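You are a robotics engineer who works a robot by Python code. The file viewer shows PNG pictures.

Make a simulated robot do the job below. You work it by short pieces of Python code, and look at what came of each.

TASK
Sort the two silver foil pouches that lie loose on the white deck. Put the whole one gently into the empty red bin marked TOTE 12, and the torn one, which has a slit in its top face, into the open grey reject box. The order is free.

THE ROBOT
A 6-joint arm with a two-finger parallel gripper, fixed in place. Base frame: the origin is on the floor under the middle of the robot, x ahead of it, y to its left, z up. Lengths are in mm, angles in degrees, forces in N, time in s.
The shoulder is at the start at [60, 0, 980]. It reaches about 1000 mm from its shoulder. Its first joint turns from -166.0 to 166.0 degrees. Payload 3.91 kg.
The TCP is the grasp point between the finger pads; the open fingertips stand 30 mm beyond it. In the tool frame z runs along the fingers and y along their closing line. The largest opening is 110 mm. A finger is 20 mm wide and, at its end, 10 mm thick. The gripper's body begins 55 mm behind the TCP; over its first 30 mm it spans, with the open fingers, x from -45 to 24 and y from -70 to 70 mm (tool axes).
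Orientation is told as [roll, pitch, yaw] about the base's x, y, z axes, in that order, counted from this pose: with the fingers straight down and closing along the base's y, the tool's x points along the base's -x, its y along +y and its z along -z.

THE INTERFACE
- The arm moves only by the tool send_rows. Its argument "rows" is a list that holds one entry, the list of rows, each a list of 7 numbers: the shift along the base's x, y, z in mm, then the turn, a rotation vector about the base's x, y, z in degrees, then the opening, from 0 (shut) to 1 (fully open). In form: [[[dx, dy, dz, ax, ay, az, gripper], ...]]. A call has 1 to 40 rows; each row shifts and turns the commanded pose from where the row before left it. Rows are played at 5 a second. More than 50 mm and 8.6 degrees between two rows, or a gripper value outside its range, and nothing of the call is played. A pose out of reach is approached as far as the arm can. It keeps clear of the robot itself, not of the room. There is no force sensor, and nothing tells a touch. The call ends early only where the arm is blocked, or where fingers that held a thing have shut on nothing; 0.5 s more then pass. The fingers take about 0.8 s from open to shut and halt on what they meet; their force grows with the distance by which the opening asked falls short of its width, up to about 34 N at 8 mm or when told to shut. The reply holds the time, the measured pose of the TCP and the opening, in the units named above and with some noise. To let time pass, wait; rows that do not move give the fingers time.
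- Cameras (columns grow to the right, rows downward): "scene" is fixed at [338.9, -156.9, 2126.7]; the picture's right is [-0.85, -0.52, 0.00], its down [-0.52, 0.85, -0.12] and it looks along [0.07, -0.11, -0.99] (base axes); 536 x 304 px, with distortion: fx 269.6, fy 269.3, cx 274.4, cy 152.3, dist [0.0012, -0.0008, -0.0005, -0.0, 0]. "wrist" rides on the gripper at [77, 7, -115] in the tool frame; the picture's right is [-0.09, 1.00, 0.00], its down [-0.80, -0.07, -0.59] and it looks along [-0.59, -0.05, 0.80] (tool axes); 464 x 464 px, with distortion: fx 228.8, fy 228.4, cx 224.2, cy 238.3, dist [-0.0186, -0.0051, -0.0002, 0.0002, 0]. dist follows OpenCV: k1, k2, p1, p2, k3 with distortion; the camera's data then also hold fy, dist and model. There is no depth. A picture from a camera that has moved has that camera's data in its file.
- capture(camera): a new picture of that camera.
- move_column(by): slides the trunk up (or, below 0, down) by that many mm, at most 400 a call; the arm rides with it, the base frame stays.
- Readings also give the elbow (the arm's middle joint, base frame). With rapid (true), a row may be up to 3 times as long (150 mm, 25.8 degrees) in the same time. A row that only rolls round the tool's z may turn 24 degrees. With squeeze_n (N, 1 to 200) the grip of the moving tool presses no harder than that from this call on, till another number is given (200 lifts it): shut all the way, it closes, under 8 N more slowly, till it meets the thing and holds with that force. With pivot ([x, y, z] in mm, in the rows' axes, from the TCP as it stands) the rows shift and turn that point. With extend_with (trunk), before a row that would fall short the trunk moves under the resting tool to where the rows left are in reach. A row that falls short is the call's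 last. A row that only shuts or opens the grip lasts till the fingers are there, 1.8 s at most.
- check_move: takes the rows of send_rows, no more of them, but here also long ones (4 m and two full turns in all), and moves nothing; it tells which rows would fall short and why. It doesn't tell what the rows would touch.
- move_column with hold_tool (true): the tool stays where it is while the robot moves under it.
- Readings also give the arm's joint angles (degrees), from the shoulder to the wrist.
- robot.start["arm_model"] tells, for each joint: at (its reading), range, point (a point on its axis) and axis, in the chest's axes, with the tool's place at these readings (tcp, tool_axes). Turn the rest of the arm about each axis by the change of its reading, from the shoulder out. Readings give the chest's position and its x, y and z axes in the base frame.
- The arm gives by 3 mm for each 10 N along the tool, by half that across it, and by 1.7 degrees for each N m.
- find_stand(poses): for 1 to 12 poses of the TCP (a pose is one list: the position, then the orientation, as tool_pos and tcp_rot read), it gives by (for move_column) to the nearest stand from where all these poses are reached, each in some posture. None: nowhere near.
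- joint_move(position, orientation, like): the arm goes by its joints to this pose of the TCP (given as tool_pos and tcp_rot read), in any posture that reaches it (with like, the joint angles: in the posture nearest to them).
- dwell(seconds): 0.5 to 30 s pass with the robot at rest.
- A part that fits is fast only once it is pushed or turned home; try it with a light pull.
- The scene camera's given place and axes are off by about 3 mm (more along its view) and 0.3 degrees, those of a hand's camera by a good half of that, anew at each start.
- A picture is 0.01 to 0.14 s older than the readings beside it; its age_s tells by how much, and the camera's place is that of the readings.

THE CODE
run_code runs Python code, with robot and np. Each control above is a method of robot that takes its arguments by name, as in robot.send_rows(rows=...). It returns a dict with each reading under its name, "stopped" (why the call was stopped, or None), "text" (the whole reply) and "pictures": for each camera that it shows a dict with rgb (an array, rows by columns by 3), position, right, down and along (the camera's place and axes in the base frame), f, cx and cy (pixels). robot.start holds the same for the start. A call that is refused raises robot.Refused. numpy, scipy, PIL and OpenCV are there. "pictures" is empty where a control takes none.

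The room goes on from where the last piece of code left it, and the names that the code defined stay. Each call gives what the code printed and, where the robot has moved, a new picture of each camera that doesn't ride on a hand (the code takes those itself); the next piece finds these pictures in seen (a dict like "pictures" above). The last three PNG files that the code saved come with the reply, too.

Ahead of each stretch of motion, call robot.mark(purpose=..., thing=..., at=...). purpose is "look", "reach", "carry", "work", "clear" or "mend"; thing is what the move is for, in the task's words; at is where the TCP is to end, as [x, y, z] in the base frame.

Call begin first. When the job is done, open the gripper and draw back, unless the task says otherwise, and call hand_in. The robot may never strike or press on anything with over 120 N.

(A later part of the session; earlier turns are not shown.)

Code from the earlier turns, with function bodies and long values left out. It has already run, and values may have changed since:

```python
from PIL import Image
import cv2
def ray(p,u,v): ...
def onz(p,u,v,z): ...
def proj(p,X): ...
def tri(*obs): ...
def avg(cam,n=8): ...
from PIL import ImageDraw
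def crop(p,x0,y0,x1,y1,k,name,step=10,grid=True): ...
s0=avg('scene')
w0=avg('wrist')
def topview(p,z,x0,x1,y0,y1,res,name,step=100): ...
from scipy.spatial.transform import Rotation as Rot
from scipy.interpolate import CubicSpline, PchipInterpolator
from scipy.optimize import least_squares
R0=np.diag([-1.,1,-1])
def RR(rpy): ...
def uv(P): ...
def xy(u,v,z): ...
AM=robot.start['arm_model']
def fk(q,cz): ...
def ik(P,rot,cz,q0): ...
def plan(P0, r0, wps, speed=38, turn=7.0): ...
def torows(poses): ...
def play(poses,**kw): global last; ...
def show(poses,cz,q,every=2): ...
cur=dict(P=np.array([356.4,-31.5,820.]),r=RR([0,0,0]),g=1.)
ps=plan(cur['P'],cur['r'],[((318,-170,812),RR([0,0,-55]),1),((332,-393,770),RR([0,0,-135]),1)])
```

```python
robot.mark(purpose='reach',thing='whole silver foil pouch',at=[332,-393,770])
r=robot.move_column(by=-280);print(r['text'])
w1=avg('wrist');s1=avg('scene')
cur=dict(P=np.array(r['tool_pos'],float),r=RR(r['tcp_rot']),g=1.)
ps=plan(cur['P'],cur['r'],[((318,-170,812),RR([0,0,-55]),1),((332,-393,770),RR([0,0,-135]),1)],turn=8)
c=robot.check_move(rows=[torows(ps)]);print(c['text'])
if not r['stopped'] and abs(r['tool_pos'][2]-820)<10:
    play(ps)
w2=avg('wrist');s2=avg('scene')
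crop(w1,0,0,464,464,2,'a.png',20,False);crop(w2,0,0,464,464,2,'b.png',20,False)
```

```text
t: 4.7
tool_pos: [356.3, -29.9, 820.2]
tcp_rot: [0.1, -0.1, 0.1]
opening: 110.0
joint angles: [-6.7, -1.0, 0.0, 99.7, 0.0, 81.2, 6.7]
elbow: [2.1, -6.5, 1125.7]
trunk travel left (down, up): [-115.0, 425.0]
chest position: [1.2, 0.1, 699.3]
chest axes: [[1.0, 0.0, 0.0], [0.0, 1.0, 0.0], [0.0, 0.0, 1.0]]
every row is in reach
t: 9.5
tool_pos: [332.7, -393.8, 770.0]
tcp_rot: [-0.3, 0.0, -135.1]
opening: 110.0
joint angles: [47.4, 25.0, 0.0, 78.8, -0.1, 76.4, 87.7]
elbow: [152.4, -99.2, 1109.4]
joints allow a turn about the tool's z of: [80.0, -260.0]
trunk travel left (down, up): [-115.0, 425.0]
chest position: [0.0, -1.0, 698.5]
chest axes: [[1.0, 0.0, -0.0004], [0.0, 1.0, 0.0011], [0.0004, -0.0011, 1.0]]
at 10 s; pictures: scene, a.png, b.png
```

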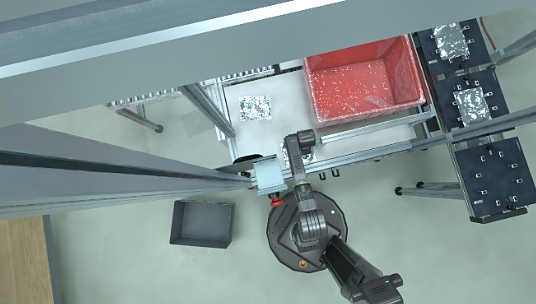

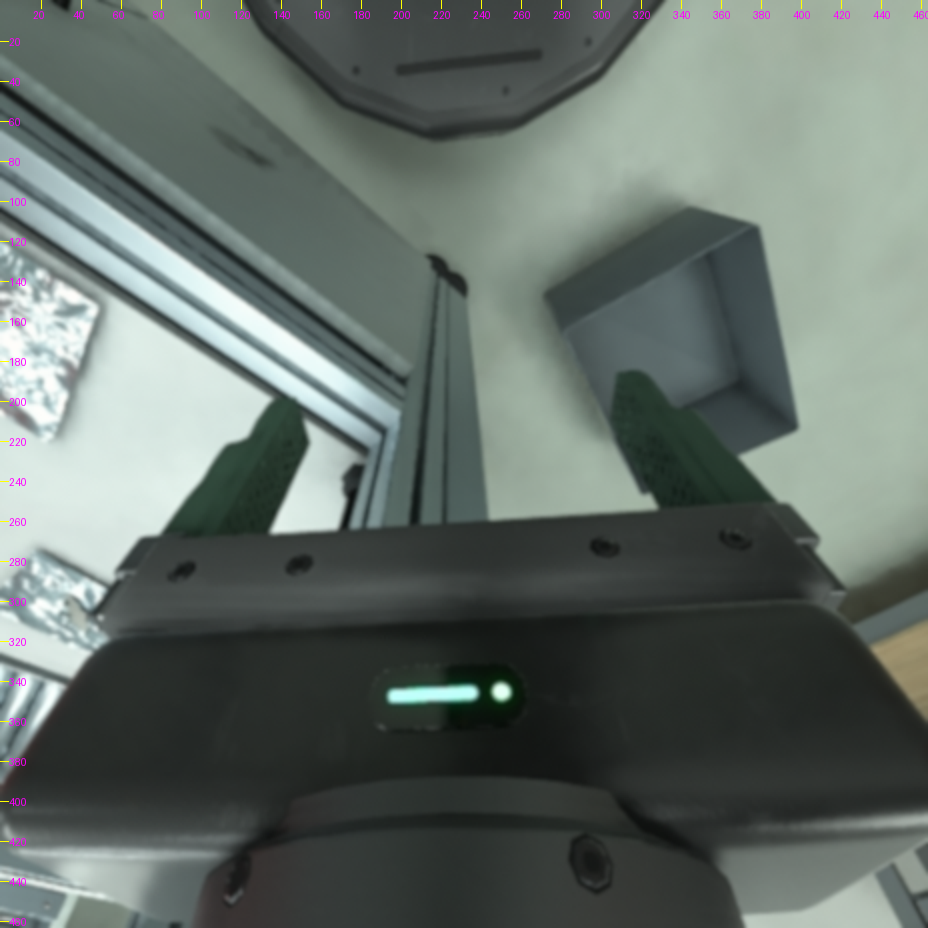

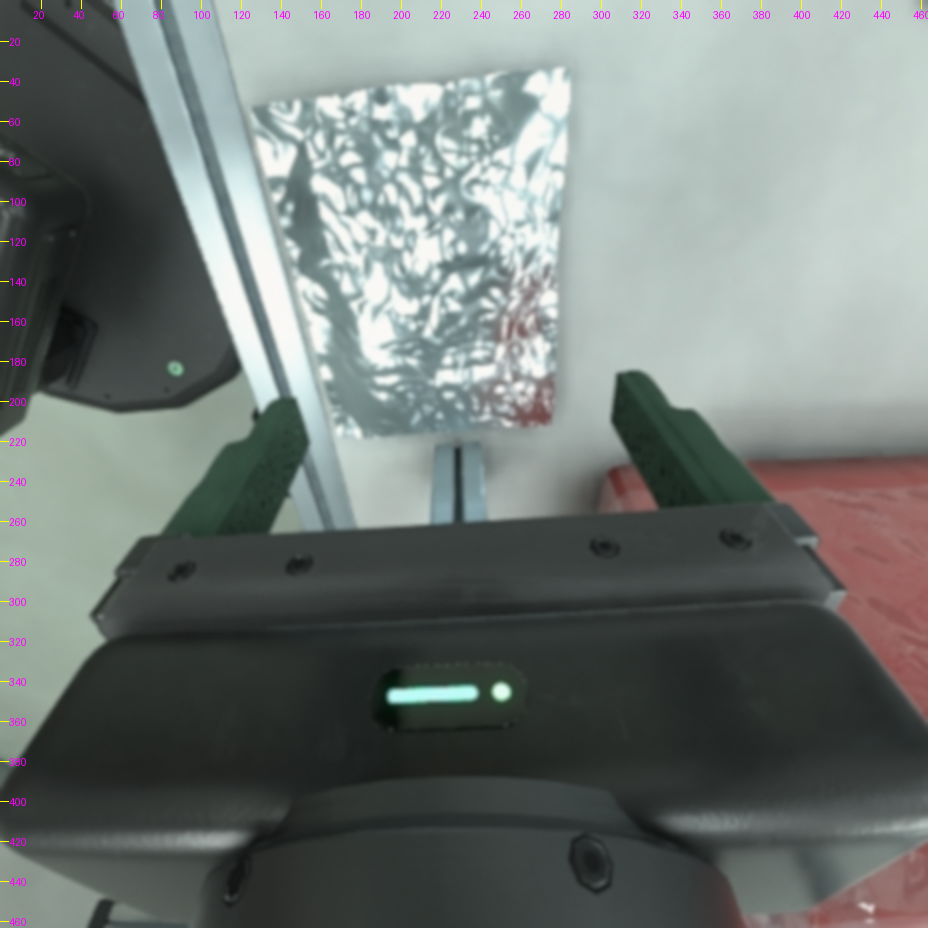

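```python
crop(w2,100,20,310,240,5,'a.png',10,False);crop(w1,0,100,120,340,5,'b.png',10,False)
print('A',tri((w0,101,163),(w1,25,221),(w2,284,33)))
print('D',tri((w0,125,116),(w1,51,151),(w2,125.5,52.5)))
print('B',tri((w0,30,115),(w2,275,211.5)))
print('C',tri((w0,48,58),(w2,167,219)))
print('rail foot',tri((w0,33,80),(w2,216,222.5)),tri((w0,28.5,95),(w2,239.5,220.5)))
print('profile end outer',tri((w0,209.5,153),(w1,199,407/2)))
print('profile end inner',tri((w0,199.5,166),(w1,185,222)))
print('box',tri((w0,339,101),(w1,379,112)),tri((w0,362,183),(w1,398.5,213)),tri((w0,268,142),(w1,281,165)),tri((w0,262,131),(w1,271,147)),tri((w0,318,95.5),(w1,345,102.5)),tri((w0,302,211.5),(w1,320,246)))
topview(w2,590,180,480,-560,-240,0.3,'c.png',50)
```

```text
A (array([ 447.5, -363.1,  622.8]), [2.6, 1.6, 1.2])
D (array([ 346.3, -263. ,  620. ]), [1.6, 1.3, 0.5])
B (array([ 319.6, -492.3,  614.9]), [2.1, 2.1])
C (array([ 221.1, -386. ,  624. ]), [1.5, 1.5])
rail foot (array([ 254.4, -443.2,  616.7]), [0.6, 0.6]) (array([ 280.9, -462.9,  624.6]), [0.0, 0.0])
profile end outer (array([451.2, -77.4, 607.6]), [1.2, 1.2])
profile end inner (array([ 482.7, -107.2,  608.9]), [0.1, 0.1])
box (array([409.8, 402. , 217.7]), [0.0, 0.0]) (array([759.1, 582.1, 209.1]), [0.5, 0.5]) (array([537.7, 135.2, 220.7]), [1.2, 1.2]) (array([536.6, 137.5,  17. ]), [1.2, 1.2]) (array([403.7, 380.6,  40.2]), [0.6, 0.6]) (array([894.5, 318.3, 204.4]), [1.4, 1.4])
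at 10 s; pictures: a.png, b.png, c.png
```

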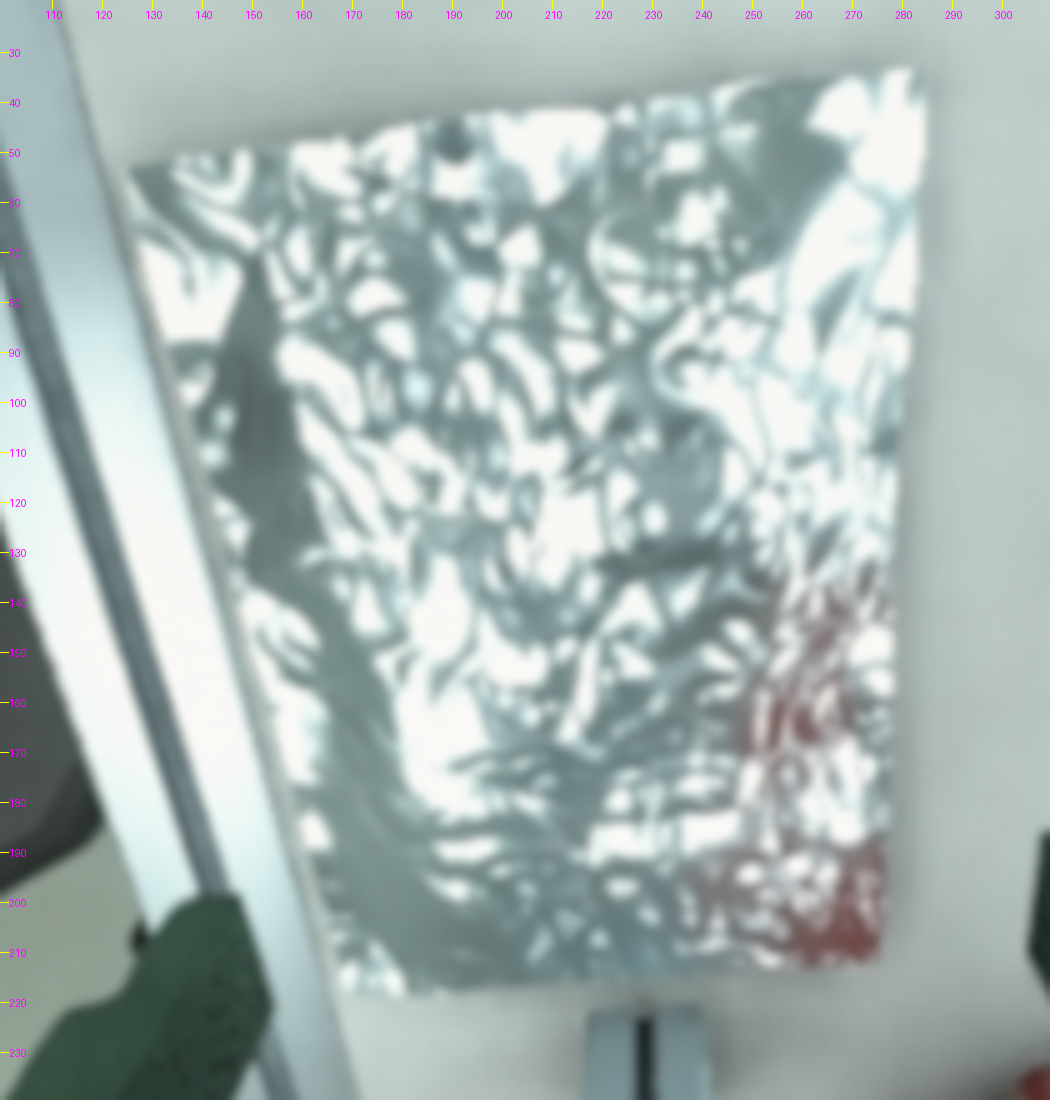

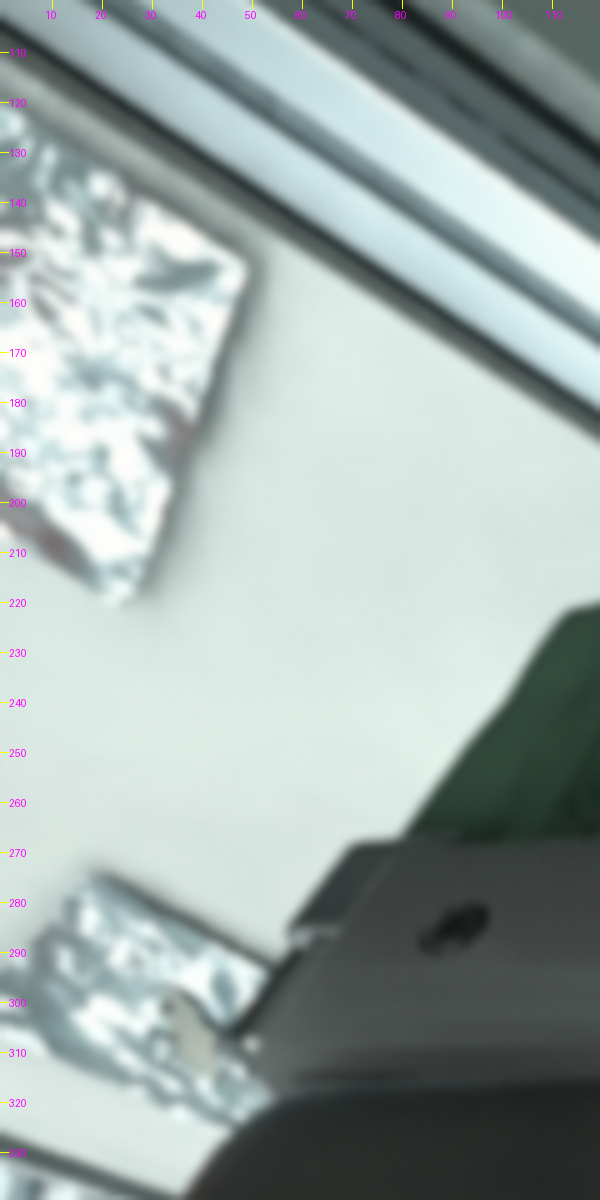

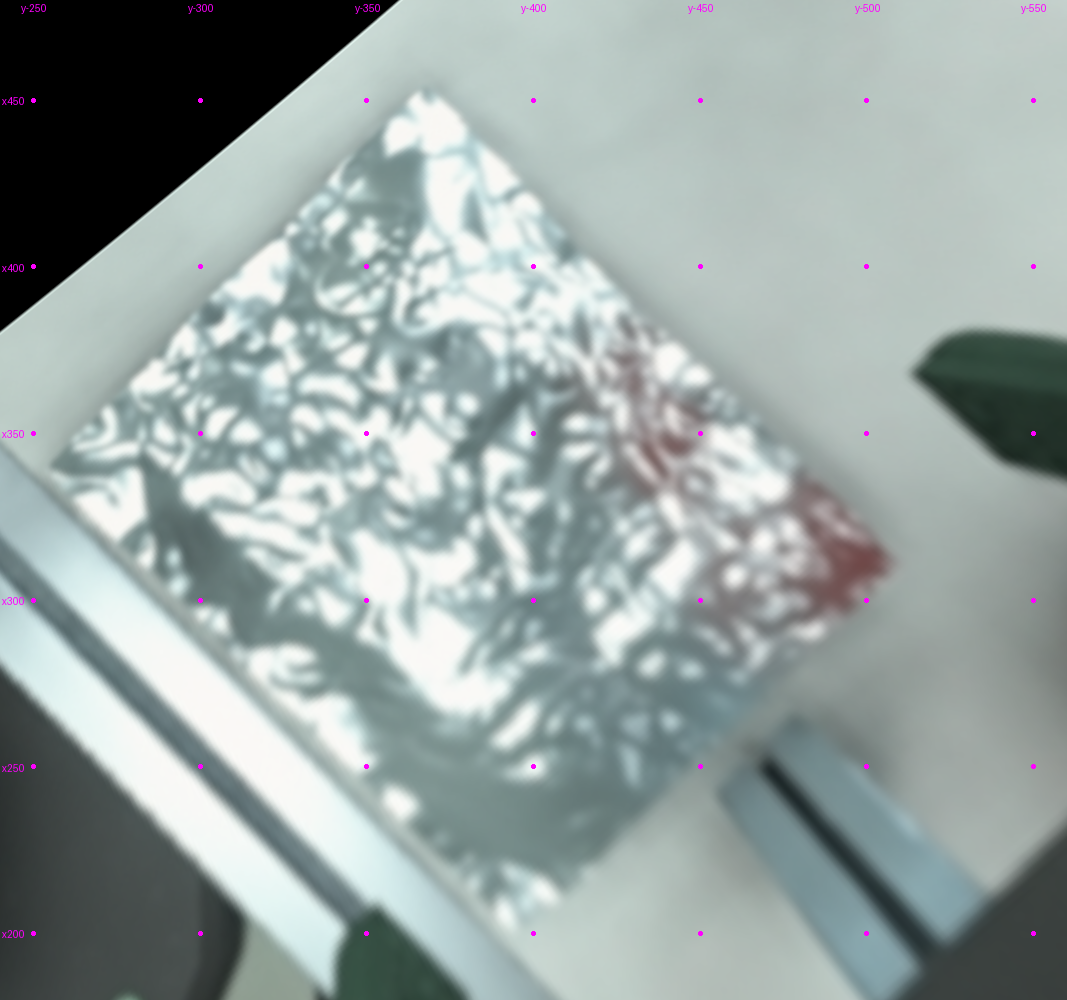

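```python
robot.mark(purpose='reach',thing='whole silver foil pouch',at=[333.6,-376.1,668])
play(plan(cur['P'],cur['r'],[((333.6,-376.1,668),RR([0,0,-135]),1)],speed=30))
w3=avg('wrist')
crop(w3,0,0,464,300,3,'a.png',20,False)
```

```text
t: 11.3
tool_pos: [332.2, -377.0, 667.6]
tcp_rot: [-0.3, 0.0, -135.1]
opening: 110.0
joint angles: [45.9, 30.4, 0.0, 89.6, -0.1, 60.3, 89.2]
elbow: [181.0, -127.3, 1097.1]
joints allow a turn about the tool's z of: [80.0, -260.0]
trunk travel left (down, up): [-115.0, 425.0]
chest position: [0.1, -1.0, 698.4]
chest axes: [[1.0, 0.0, -0.0005], [0.0, 1.0, 0.0012], [0.0005, -0.0012, 1.0]]
at 11 s; pictures: scene, a.png
```

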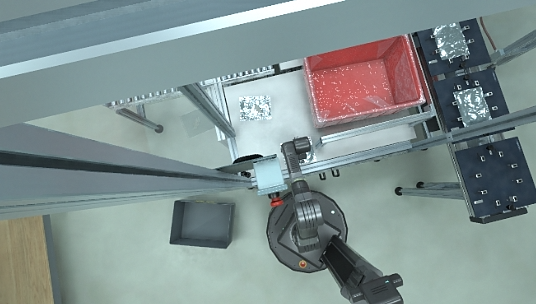

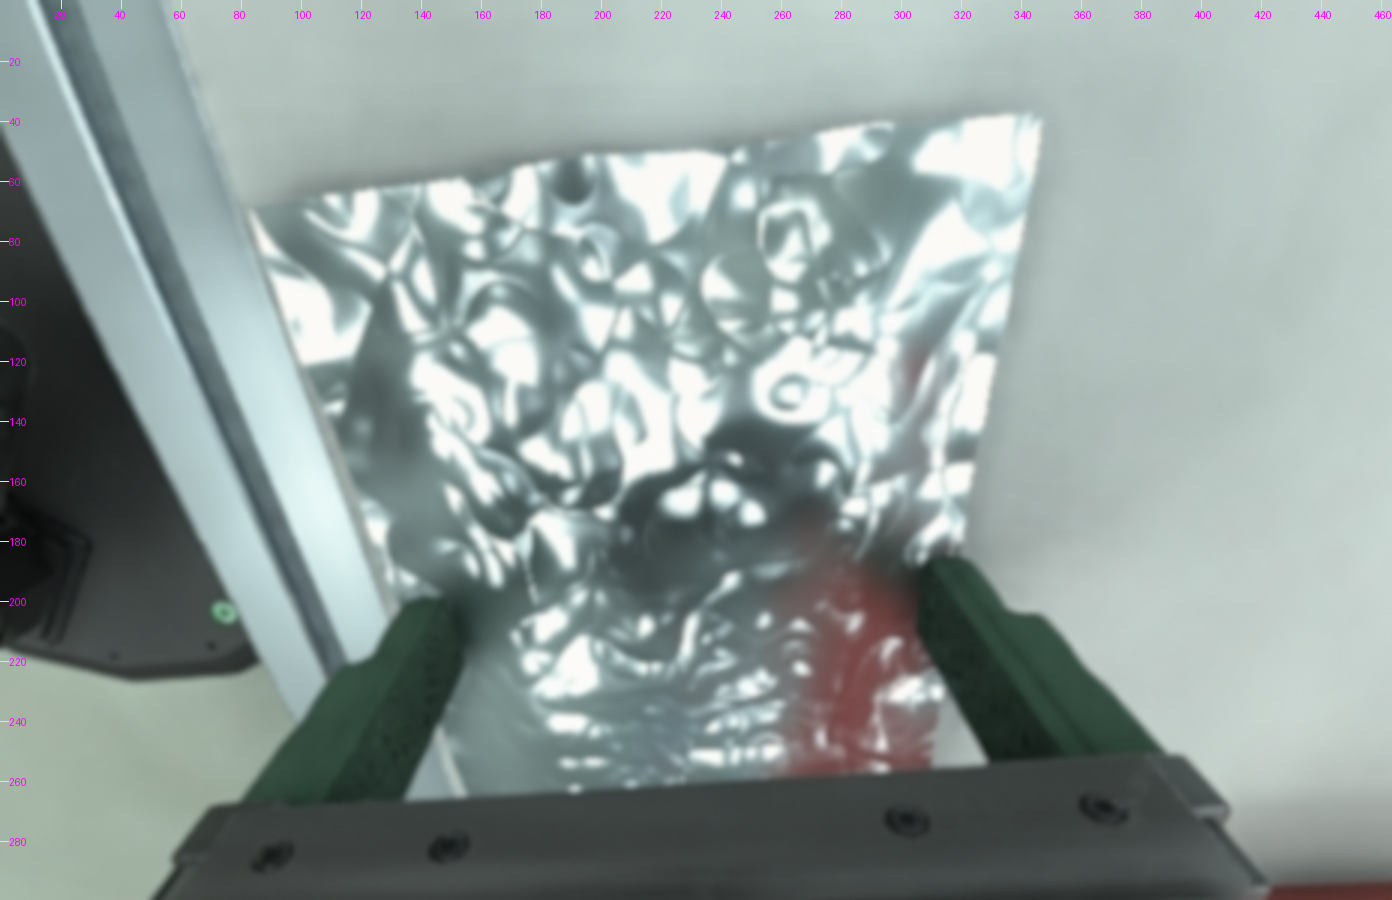

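```python
print('A',tri((w2,284.5,32.7),(w3,347,37)),tri((w0,101,163),(w1,25,221),(w2,284.5,32.7),(w3,347,37)))
print('D',tri((w2,124,52.7),(w3,81.5,68.5)),tri((w0,125,116),(w1,51,151),(w2,124,52.7),(w3,81.5,68.5)))
print('spot',tri((w2,190.3,48),(w3,190,60.5)))
# profile lines: rays projected on the v-z plane
def vz(p,a,b):
    o,d=ray(p,a,b);return np.array([(o[0]-o[1])/2**.5,o[2]]),np.array([(d[0]-d[1])/2**.5,d[2]])
def uvview(p,z,u0,u1,v0,v1,res):
    U,V=np.meshgrid(np.arange(u0,u1,res),np.arange(v1,v0,-res))
    P=np.stack([(V-U).ravel()/2**.5,(-U-V).ravel()/2**.5,np.full(U.size,z)],1)
    c=P-p['position'];zz=c@p['along'];a=(c@p['right'])/zz;b=(c@p['down'])/zz
    k1,k2,p1,p2,k3=p['dist'];r2=a*a+b*b;g=1+k1*r2+k2*r2*r2
    u=p['f']*(a*g+2*p1*a*b+p2*(r2+2*a*a))+p['cx'];v=p['fy']*(b*g+p1*(r2+2*b*b)+2*p2*a*b)+p['cy']
    u[(zz<=0)|(r2>3)]=-99
    return cv2.remap(p['rgb'],u.reshape(U.shape).astype('f4'),v.reshape(U.shape).astype('f4'),cv2.INTER_CUBIC)
def uvpic(ps,z,u0,u1,v0,v1,res,name,step=20):
    ims=[]
    for p in ps:
        im=Image.fromarray(uvview(p,z,u0,u1,v0,v1,res));d=ImageDraw.Draw(im)
        for v in range(int(np.ceil(v0/step))*step,v1,step):
            d.text((2,(v1-v)/res-5),'%d'%v,fill=(255,0,255))
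            for u in range(int(np.ceil(u0/step))*step,u1,step):
                X,Y=(u-u0)/res,(v1-v)/res;d.ellipse([X-1,Y-1,X+1,Y+1],fill=(255,0,255))
        for u in range(int(np.ceil(u0/step))*step,u1,step): d.text(((u-u0)/res-8,2),'%d'%u,fill=(0,0,255))
        ims.append(np.array(im))
    Image.fromarray(np.hstack(ims)).save(name)
uvpic([w0,w1,w2,w3],610,-80,20,340,600,0.3,'a.png')
```

```text
A (array([ 445.4, -364.5,  630.9]), [1.1, 1.1]) (array([ 448.1, -365. ,  621.1]), [3.4, 1.7, 0.5, 2.5])
D (array([ 348.5, -269.4,  640.1]), [0.9, 0.9]) (array([ 345. , -262.4,  622.1]), [1.8, 1.4, 1.0, 2.8])
spot (array([ 388.5, -317. ,  690.1]), [0.0, 0.0])
at 11 s; pictures: a.png
```

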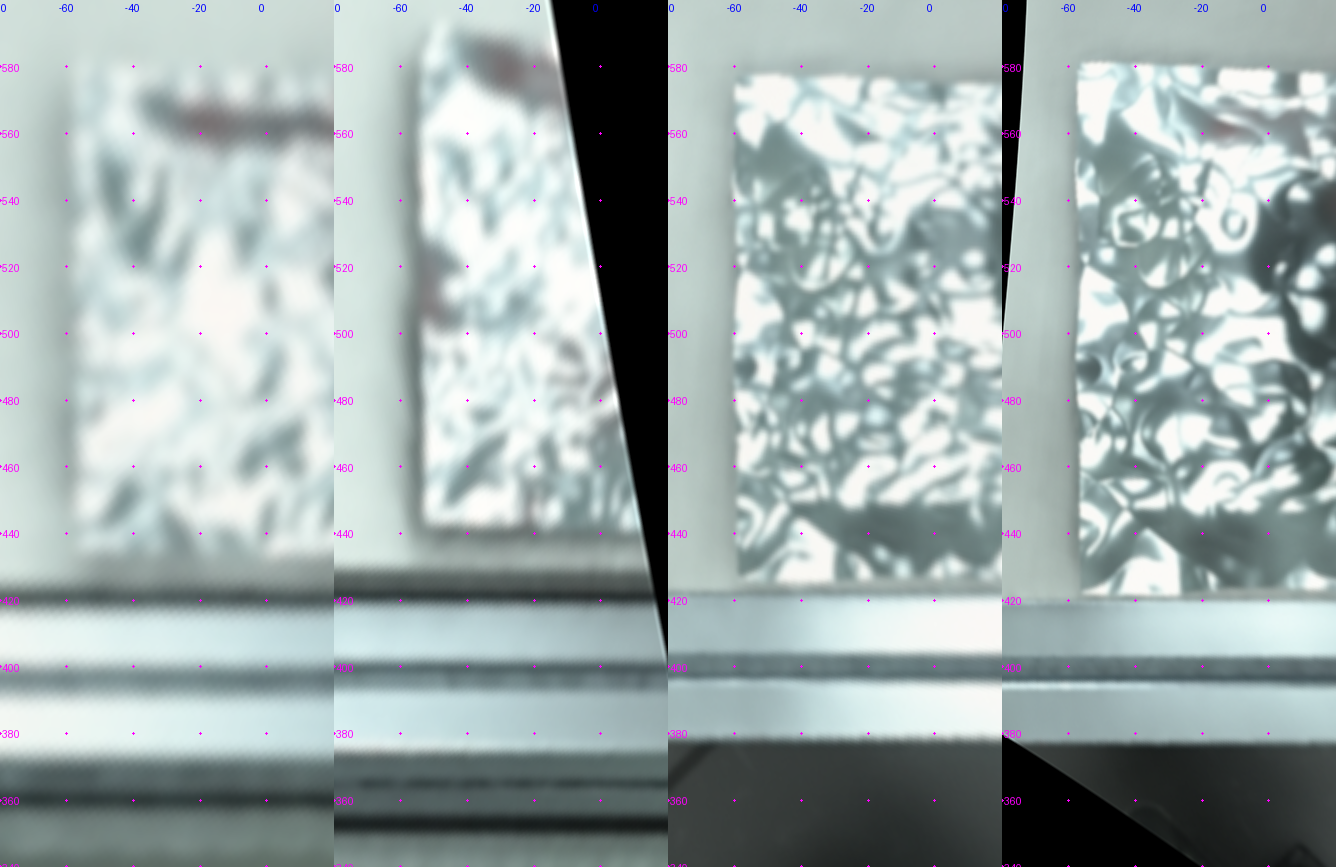

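```python
robot.mark(purpose='reach',thing='whole silver foil pouch',at=[333.6,-376.1,653])
Y=RR([0,0,-135])
play([(np.array([333.6,-376.1,z]),Y,1) for z in (663,659,655.5,653)])
w4=avg('wrist')
print(w4['position']-w3['position'])
crop(w4,0,0,464,300,3,'a.png',20,False)
uvpic([w3,w4],626,-80,100,360,600,0.3,'b.png')
```

```text
t: 12.4
tool_pos: [334.5, -376.3, 656.3]
tcp_rot: [0.0, 0.1, -135.0]
opening: 109.7
joint angles: [45.8, 31.3, 0.0, 90.3, -0.1, 58.4, 89.2]
elbow: [186.8, -132.0, 1093.2]
joints allow a turn about the tool's z of: [80.0, -260.0]
trunk travel left (down, up): [-115.0, 425.0]
chest position: [-0.3, -0.6, 698.7]
chest axes: [[1.0, 0.0, 0.0], [0.0, 1.0, 0.0006], [0.0, -0.0006, 1.0]]
[  1.3   0.5 -10.2]
at 13 s; pictures: scene, a.png, b.png
```

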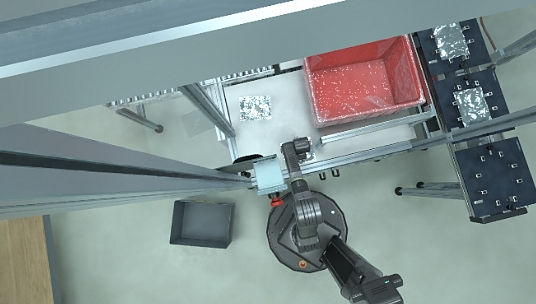

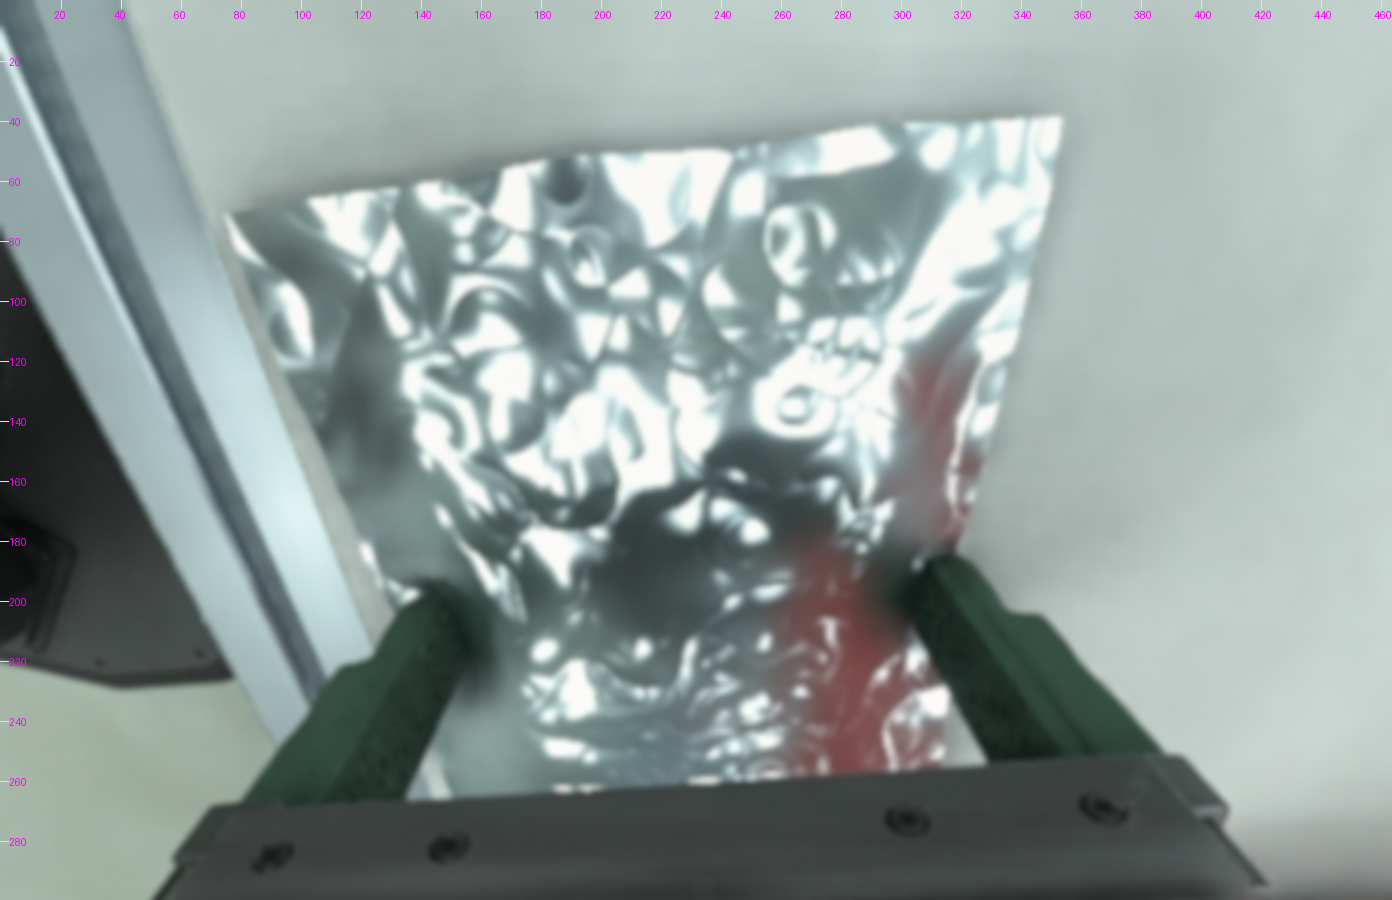

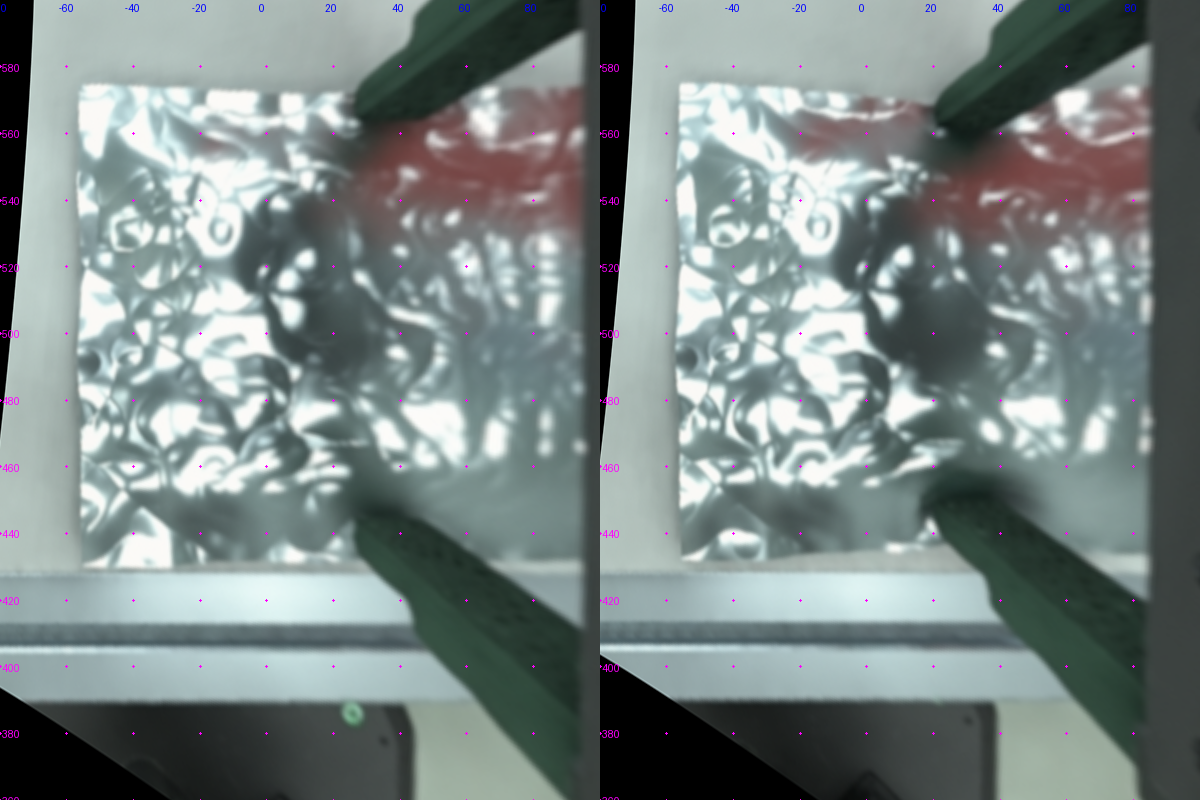

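```python
robot.mark(purpose='reach',thing='whole silver foil pouch',at=[333.6,-376.1,654])
play([(np.array([333.6,-376.1,z]),Y,g) for z,g in ((653,.92),(653,.84),(653.5,.76),(654,.68),(654,.6),(654,.52),(654,.45))],squeeze_n=20)
w5=avg('wrist')
crop(w5,0,0,464,300,3,'a.png',20,False)
```

```text
t: 19.1
tool_pos: [335.2, -377.9, 657.0]
tcp_rot: [0.0, 0.0, -135.0]
opening: 49.9
joint angles: [45.8, 31.3, 0.0, 90.2, -0.1, 58.4, 89.3]
elbow: [186.5, -130.1, 1093.5]
joints allow a turn about the tool's z of: [80.0, -260.0]
trunk travel left (down, up): [-115.0, 425.0]
chest position: [-0.1, -0.8, 698.5]
chest axes: [[1.0, 0.0, -0.0003], [0.0, 1.0, 0.0008], [0.0003, -0.0008, 1.0]]
at 20 s; pictures: scene, a.png
```

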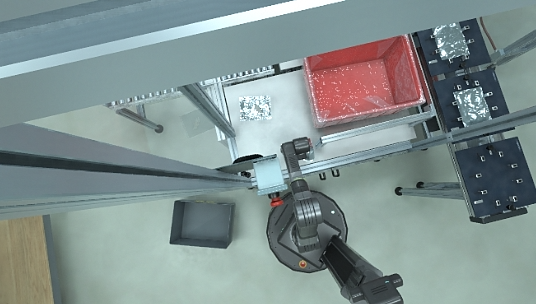

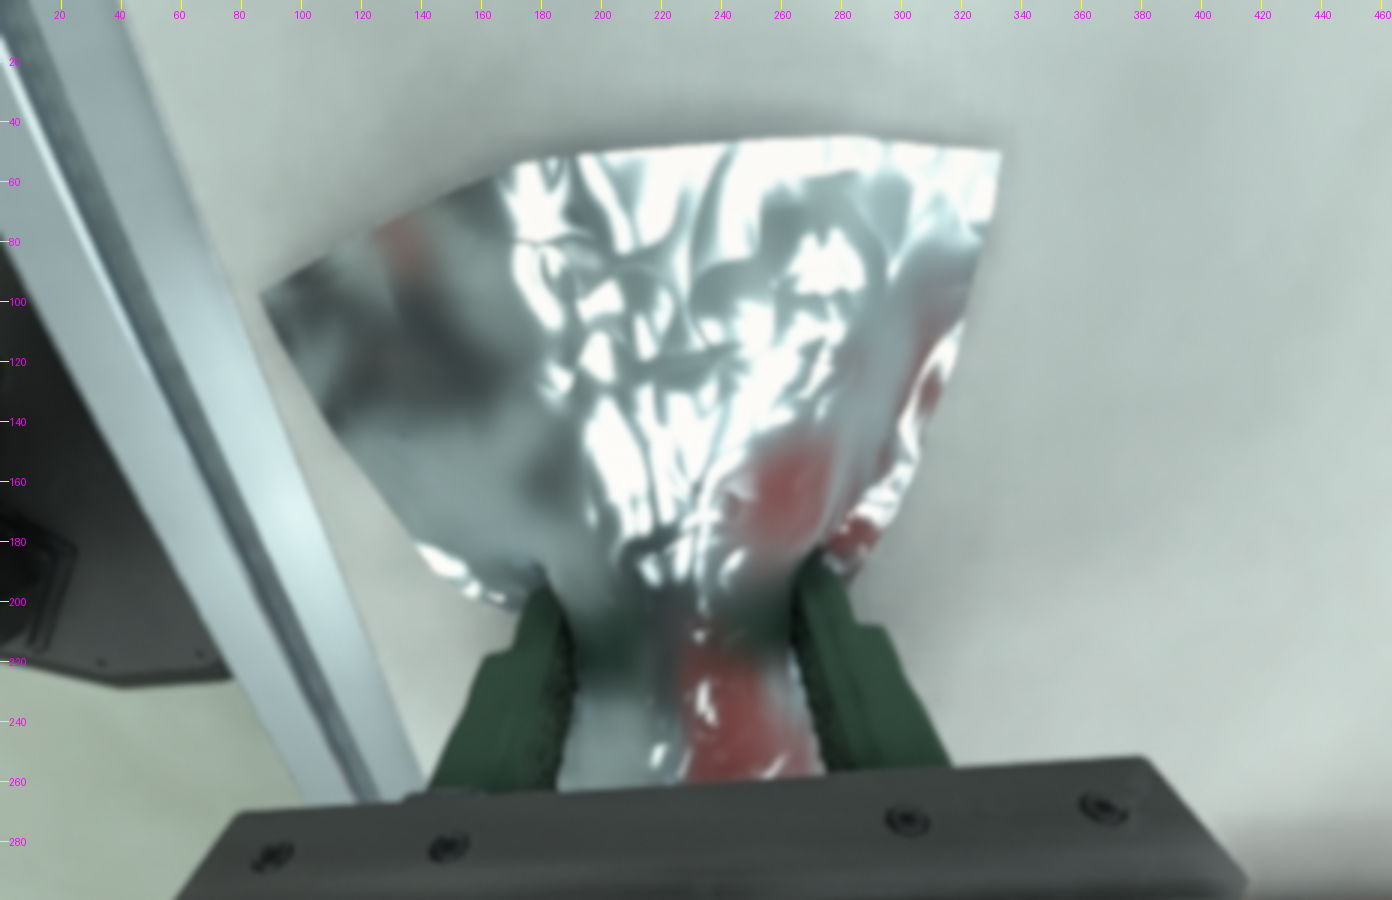

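```python
play([(np.array([333.6,-376.1,655]),Y,0.0)],squeeze_n=18)
w6=avg('wrist');s6=avg('scene')
crop(w6,0,0,464,300,3,'a.png',20,False)
# refit the scene camera's small mounting error on points from the wrist views
pts=np.array([[447,-364,627],[346.5,-264,627],[322,-486,627],[222,-385,627],[409.8,402,217],[759,582,212],[537.7,135.2,217],[890,316,212]])
px=np.array([(279.5,142.5),(310,136),(316,160.5),(285,167.5),(226.5,248),(169,243),(230,204),(174,200.5)])
def adj(p,x):
    q=dict(p);r=Rot.from_rotvec(x[:3],degrees=True)
    for k in ('right','down','along'): q[k]=r.apply(p[k])
    q['position']=p['position']+x[3:];return q
f=lambda x:np.r_[(proj(adj(s0,x),pts)-px).ravel()/0.7,x[:3]/0.3,x[3:]/[3,3,8]]
sol=least_squares(f,np.zeros(6));print(sol.x.round(2),(proj(adj(s0,sol.x),pts)-px).round(1));SX=sol.x
S=adj(s6,SX)
for z in (620,800,830,860,890):
    print(z,[uv(onz(S,*p,z))[:2] for p in [(313,128),(316,123),(426,102),(383,58),(395,104),(321,140)]])
print(uv(onz(w2,302,233,620)),uv(onz(w2,460,228,620)),uv(tri((w0,9,119),(w2,304,233))[0]))
crop(s6,250,20,440,260,5,'b.png',10,False)
```

```text
t: 21.1
tool_pos: [333.9, -376.7, 656.6]
tcp_rot: [-0.1, 0.1, -135.0]
opening: 33.3
joint angles: [45.9, 31.3, 0.0, 90.2, -0.1, 58.5, 89.2]
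elbow: [185.5, -131.1, 1095.1]
joints allow a turn about the tool's z of: [80.0, -260.0]
trunk travel left (down, up): [-115.0, 425.0]
chest position: [-0.2, -0.8, 698.5]
chest axes: [[1.0, 0.0, -0.0002], [0.0, 1.0, 0.0009], [0.0002, -0.0009, 1.0]]
[ 0.13 -0.    0.88  2.12  9.66 61.76] [[ -0.2   1.8]
 [-25.3  31.9]
 [ -7.6 -22.2]
 [ 29.   -5.7]
 [ -1.6  -1.7]
 [  1.   -2. ]
 [  0.6   0.1]
 [  2.4  -1.5]]
620 [array([158.2, 626.3]), array([182.7, 651.9]), array([856.2, 632.8]), array([678.7, 957.4]), array([671.7, 661.5]), array([187.3, 545.9])]
800 [array([124.3, 594. ]), array([146. , 616.7]), array([742.2, 599.8]), array([585.1, 887.1]), array([578.9, 625.2]), array([150. , 522.9])]
830 [array([118.7, 588.7]), array([139.9, 610.8]), array([723.2, 594.3]), array([569.5, 875.4]), array([563.4, 619.2]), array([143.8, 519. ])]
860 [array([113. , 583.3]), array([133.8, 604.9]), array([704.2, 588.8]), array([553.9, 863.7]), array([548. , 613.1]), array([137.6, 515.2])]
890 [array([107.4, 577.9]), array([127.7, 599.1]), array([685.2, 583.3]), array([538.3, 852. ]), array([532.5, 607.1]), array([131.4, 511.4])]
[160.  613.4 620. ] [170.5 839.4 620. ] [160.7 616.3 615.8]
at 22 s; pictures: scene, a.png, b.png
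```

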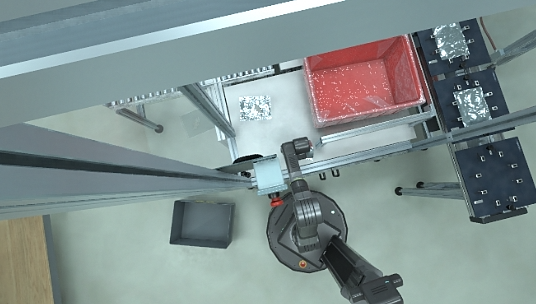

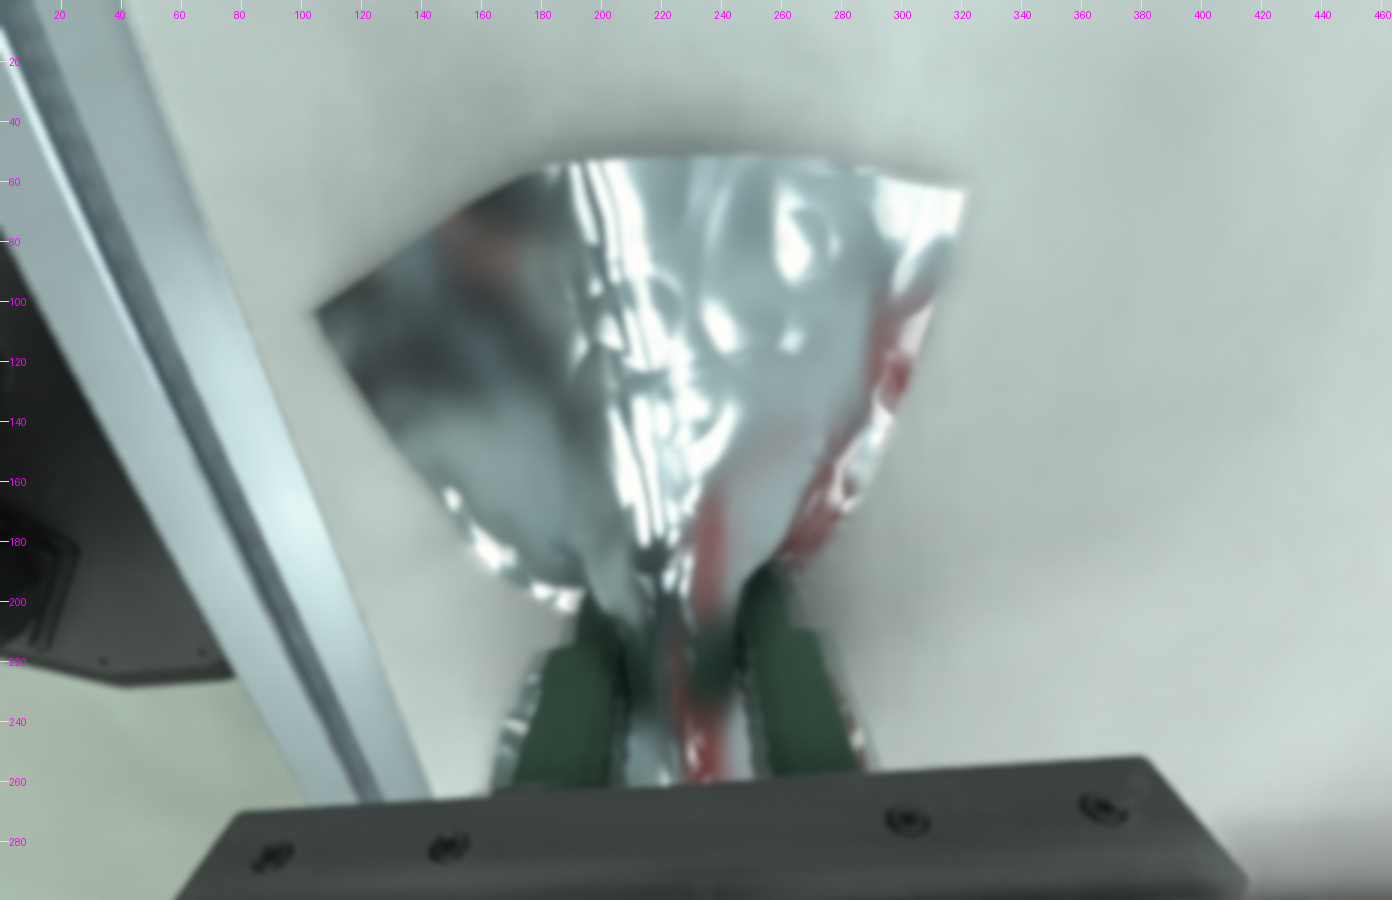

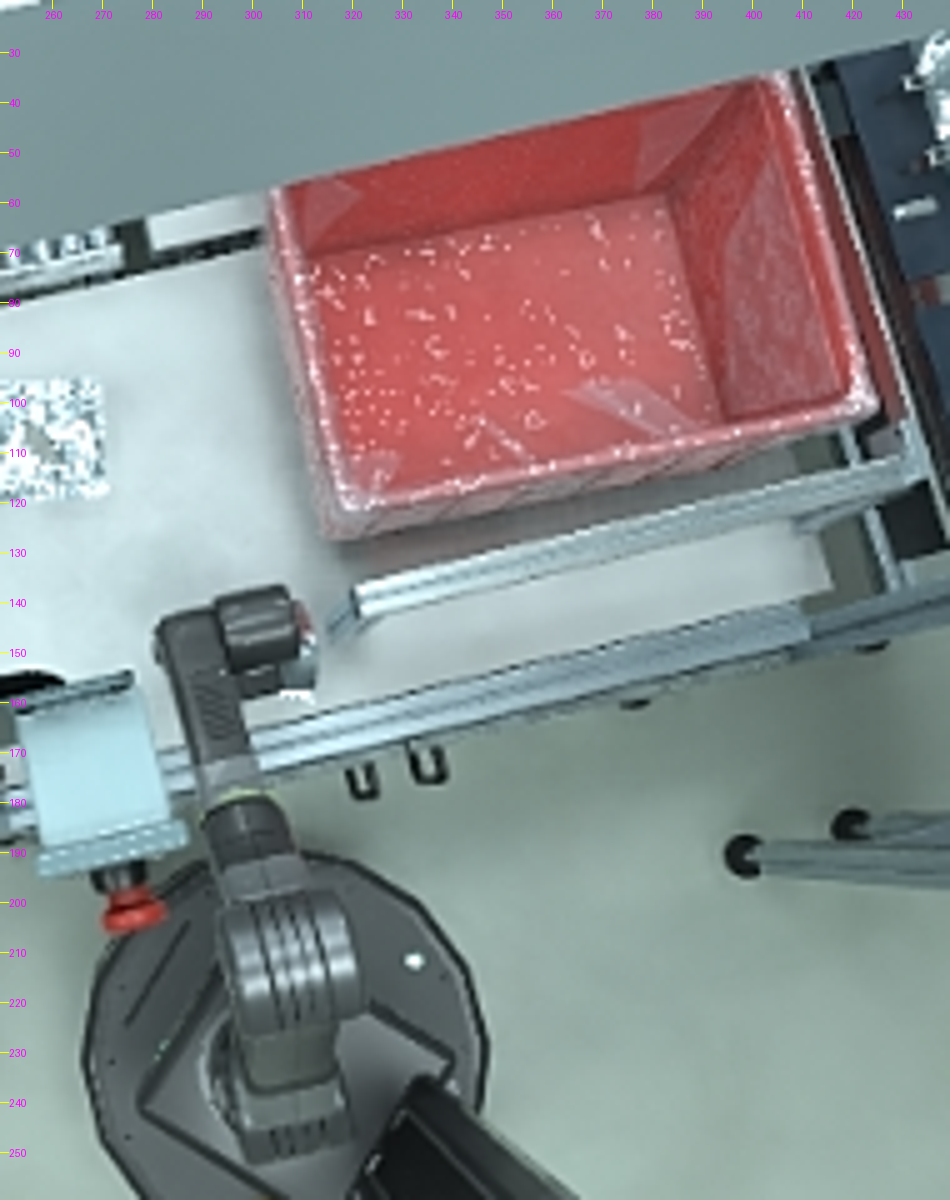

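```python
pts=np.array([[447,-364,628],[322,-486,628],[222,-385,628],[346.5,-264,628],[409.8,402,217],[759,582,212],[537.7,135.2,217],[890,316,212]])
sol=least_squares(f,np.zeros(6));print(sol.x.round(2),(proj(adj(s0,sol.x),pts)-px).round(1).tolist());SX=sol.x
S=adj(s6,SX)
for z in (620,770,800,830,860,890):
    print(z,[uv(onz(S,*p,z))[:2] for p in [(313,128),(316,123),(426,102),(383,58),(395,104),(321,140)]])
print('rail foot',uv(onz(w2,216,222.5,620)),uv(onz(w2,239.5,220.5,620)))
print(robot.capture(camera='wrist')['text'])
crop(s0,295,95,355,160,16,'a.png',5,False)
crop(s0,375,75,445,150,14,'b.png',5,False)
crop(w2,340,200,464,464,4,'c.png',10,False)
```

```text
[ 0.56 -0.14  0.12  0.9   0.83  5.04] [[0.0, 0.0], [-0.3, -0.2], [-0.2, -0.3], [0.5, -0.6], [-1.4, 0.3], [-0.2, 0.5], [0.5, 0.8], [0.7, -0.2]]
620 [array([146.9, 611.8]), array([170.8, 636.1]), array([815.4, 608.4]), array([649.4, 921.9]), array([639.5, 638.5]), array([173.9, 534.1])]
770 [array([119.5, 585.9]), array([140.9, 607.7]), array([721.6, 582.8]), array([572. , 865.2]), array([563.1, 609.9]), array([143.7, 515.9])]
800 [array([114. , 580.7]), array([135. , 602.1]), array([702.8, 577.7]), array([556.6, 853.9]), array([547.9, 604.2]), array([137.7, 512.3])]
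830 [array([108.5, 575.5]), array([129. , 596.4]), array([684.1, 572.6]), array([541.1, 842.5]), array([532.6, 598.5]), array([131.7, 508.6])]
860 [array([103. , 570.4]), array([123. , 590.7]), array([665.3, 567.5]), array([525.6, 831.2]), array([517.3, 592.8]), array([125.7, 505. ])]
890 [array([ 97.5, 565.2]), array([117.1, 585.1]), array([646.6, 562.3]), array([510.2, 819.8]), array([502.1, 587.1]), array([119.6, 501.4])]
rail foot [132.  493.7 620. ] [131.6 526.  620. ]
taken
at 22 s; pictures: a.png, b.png, c.png
```

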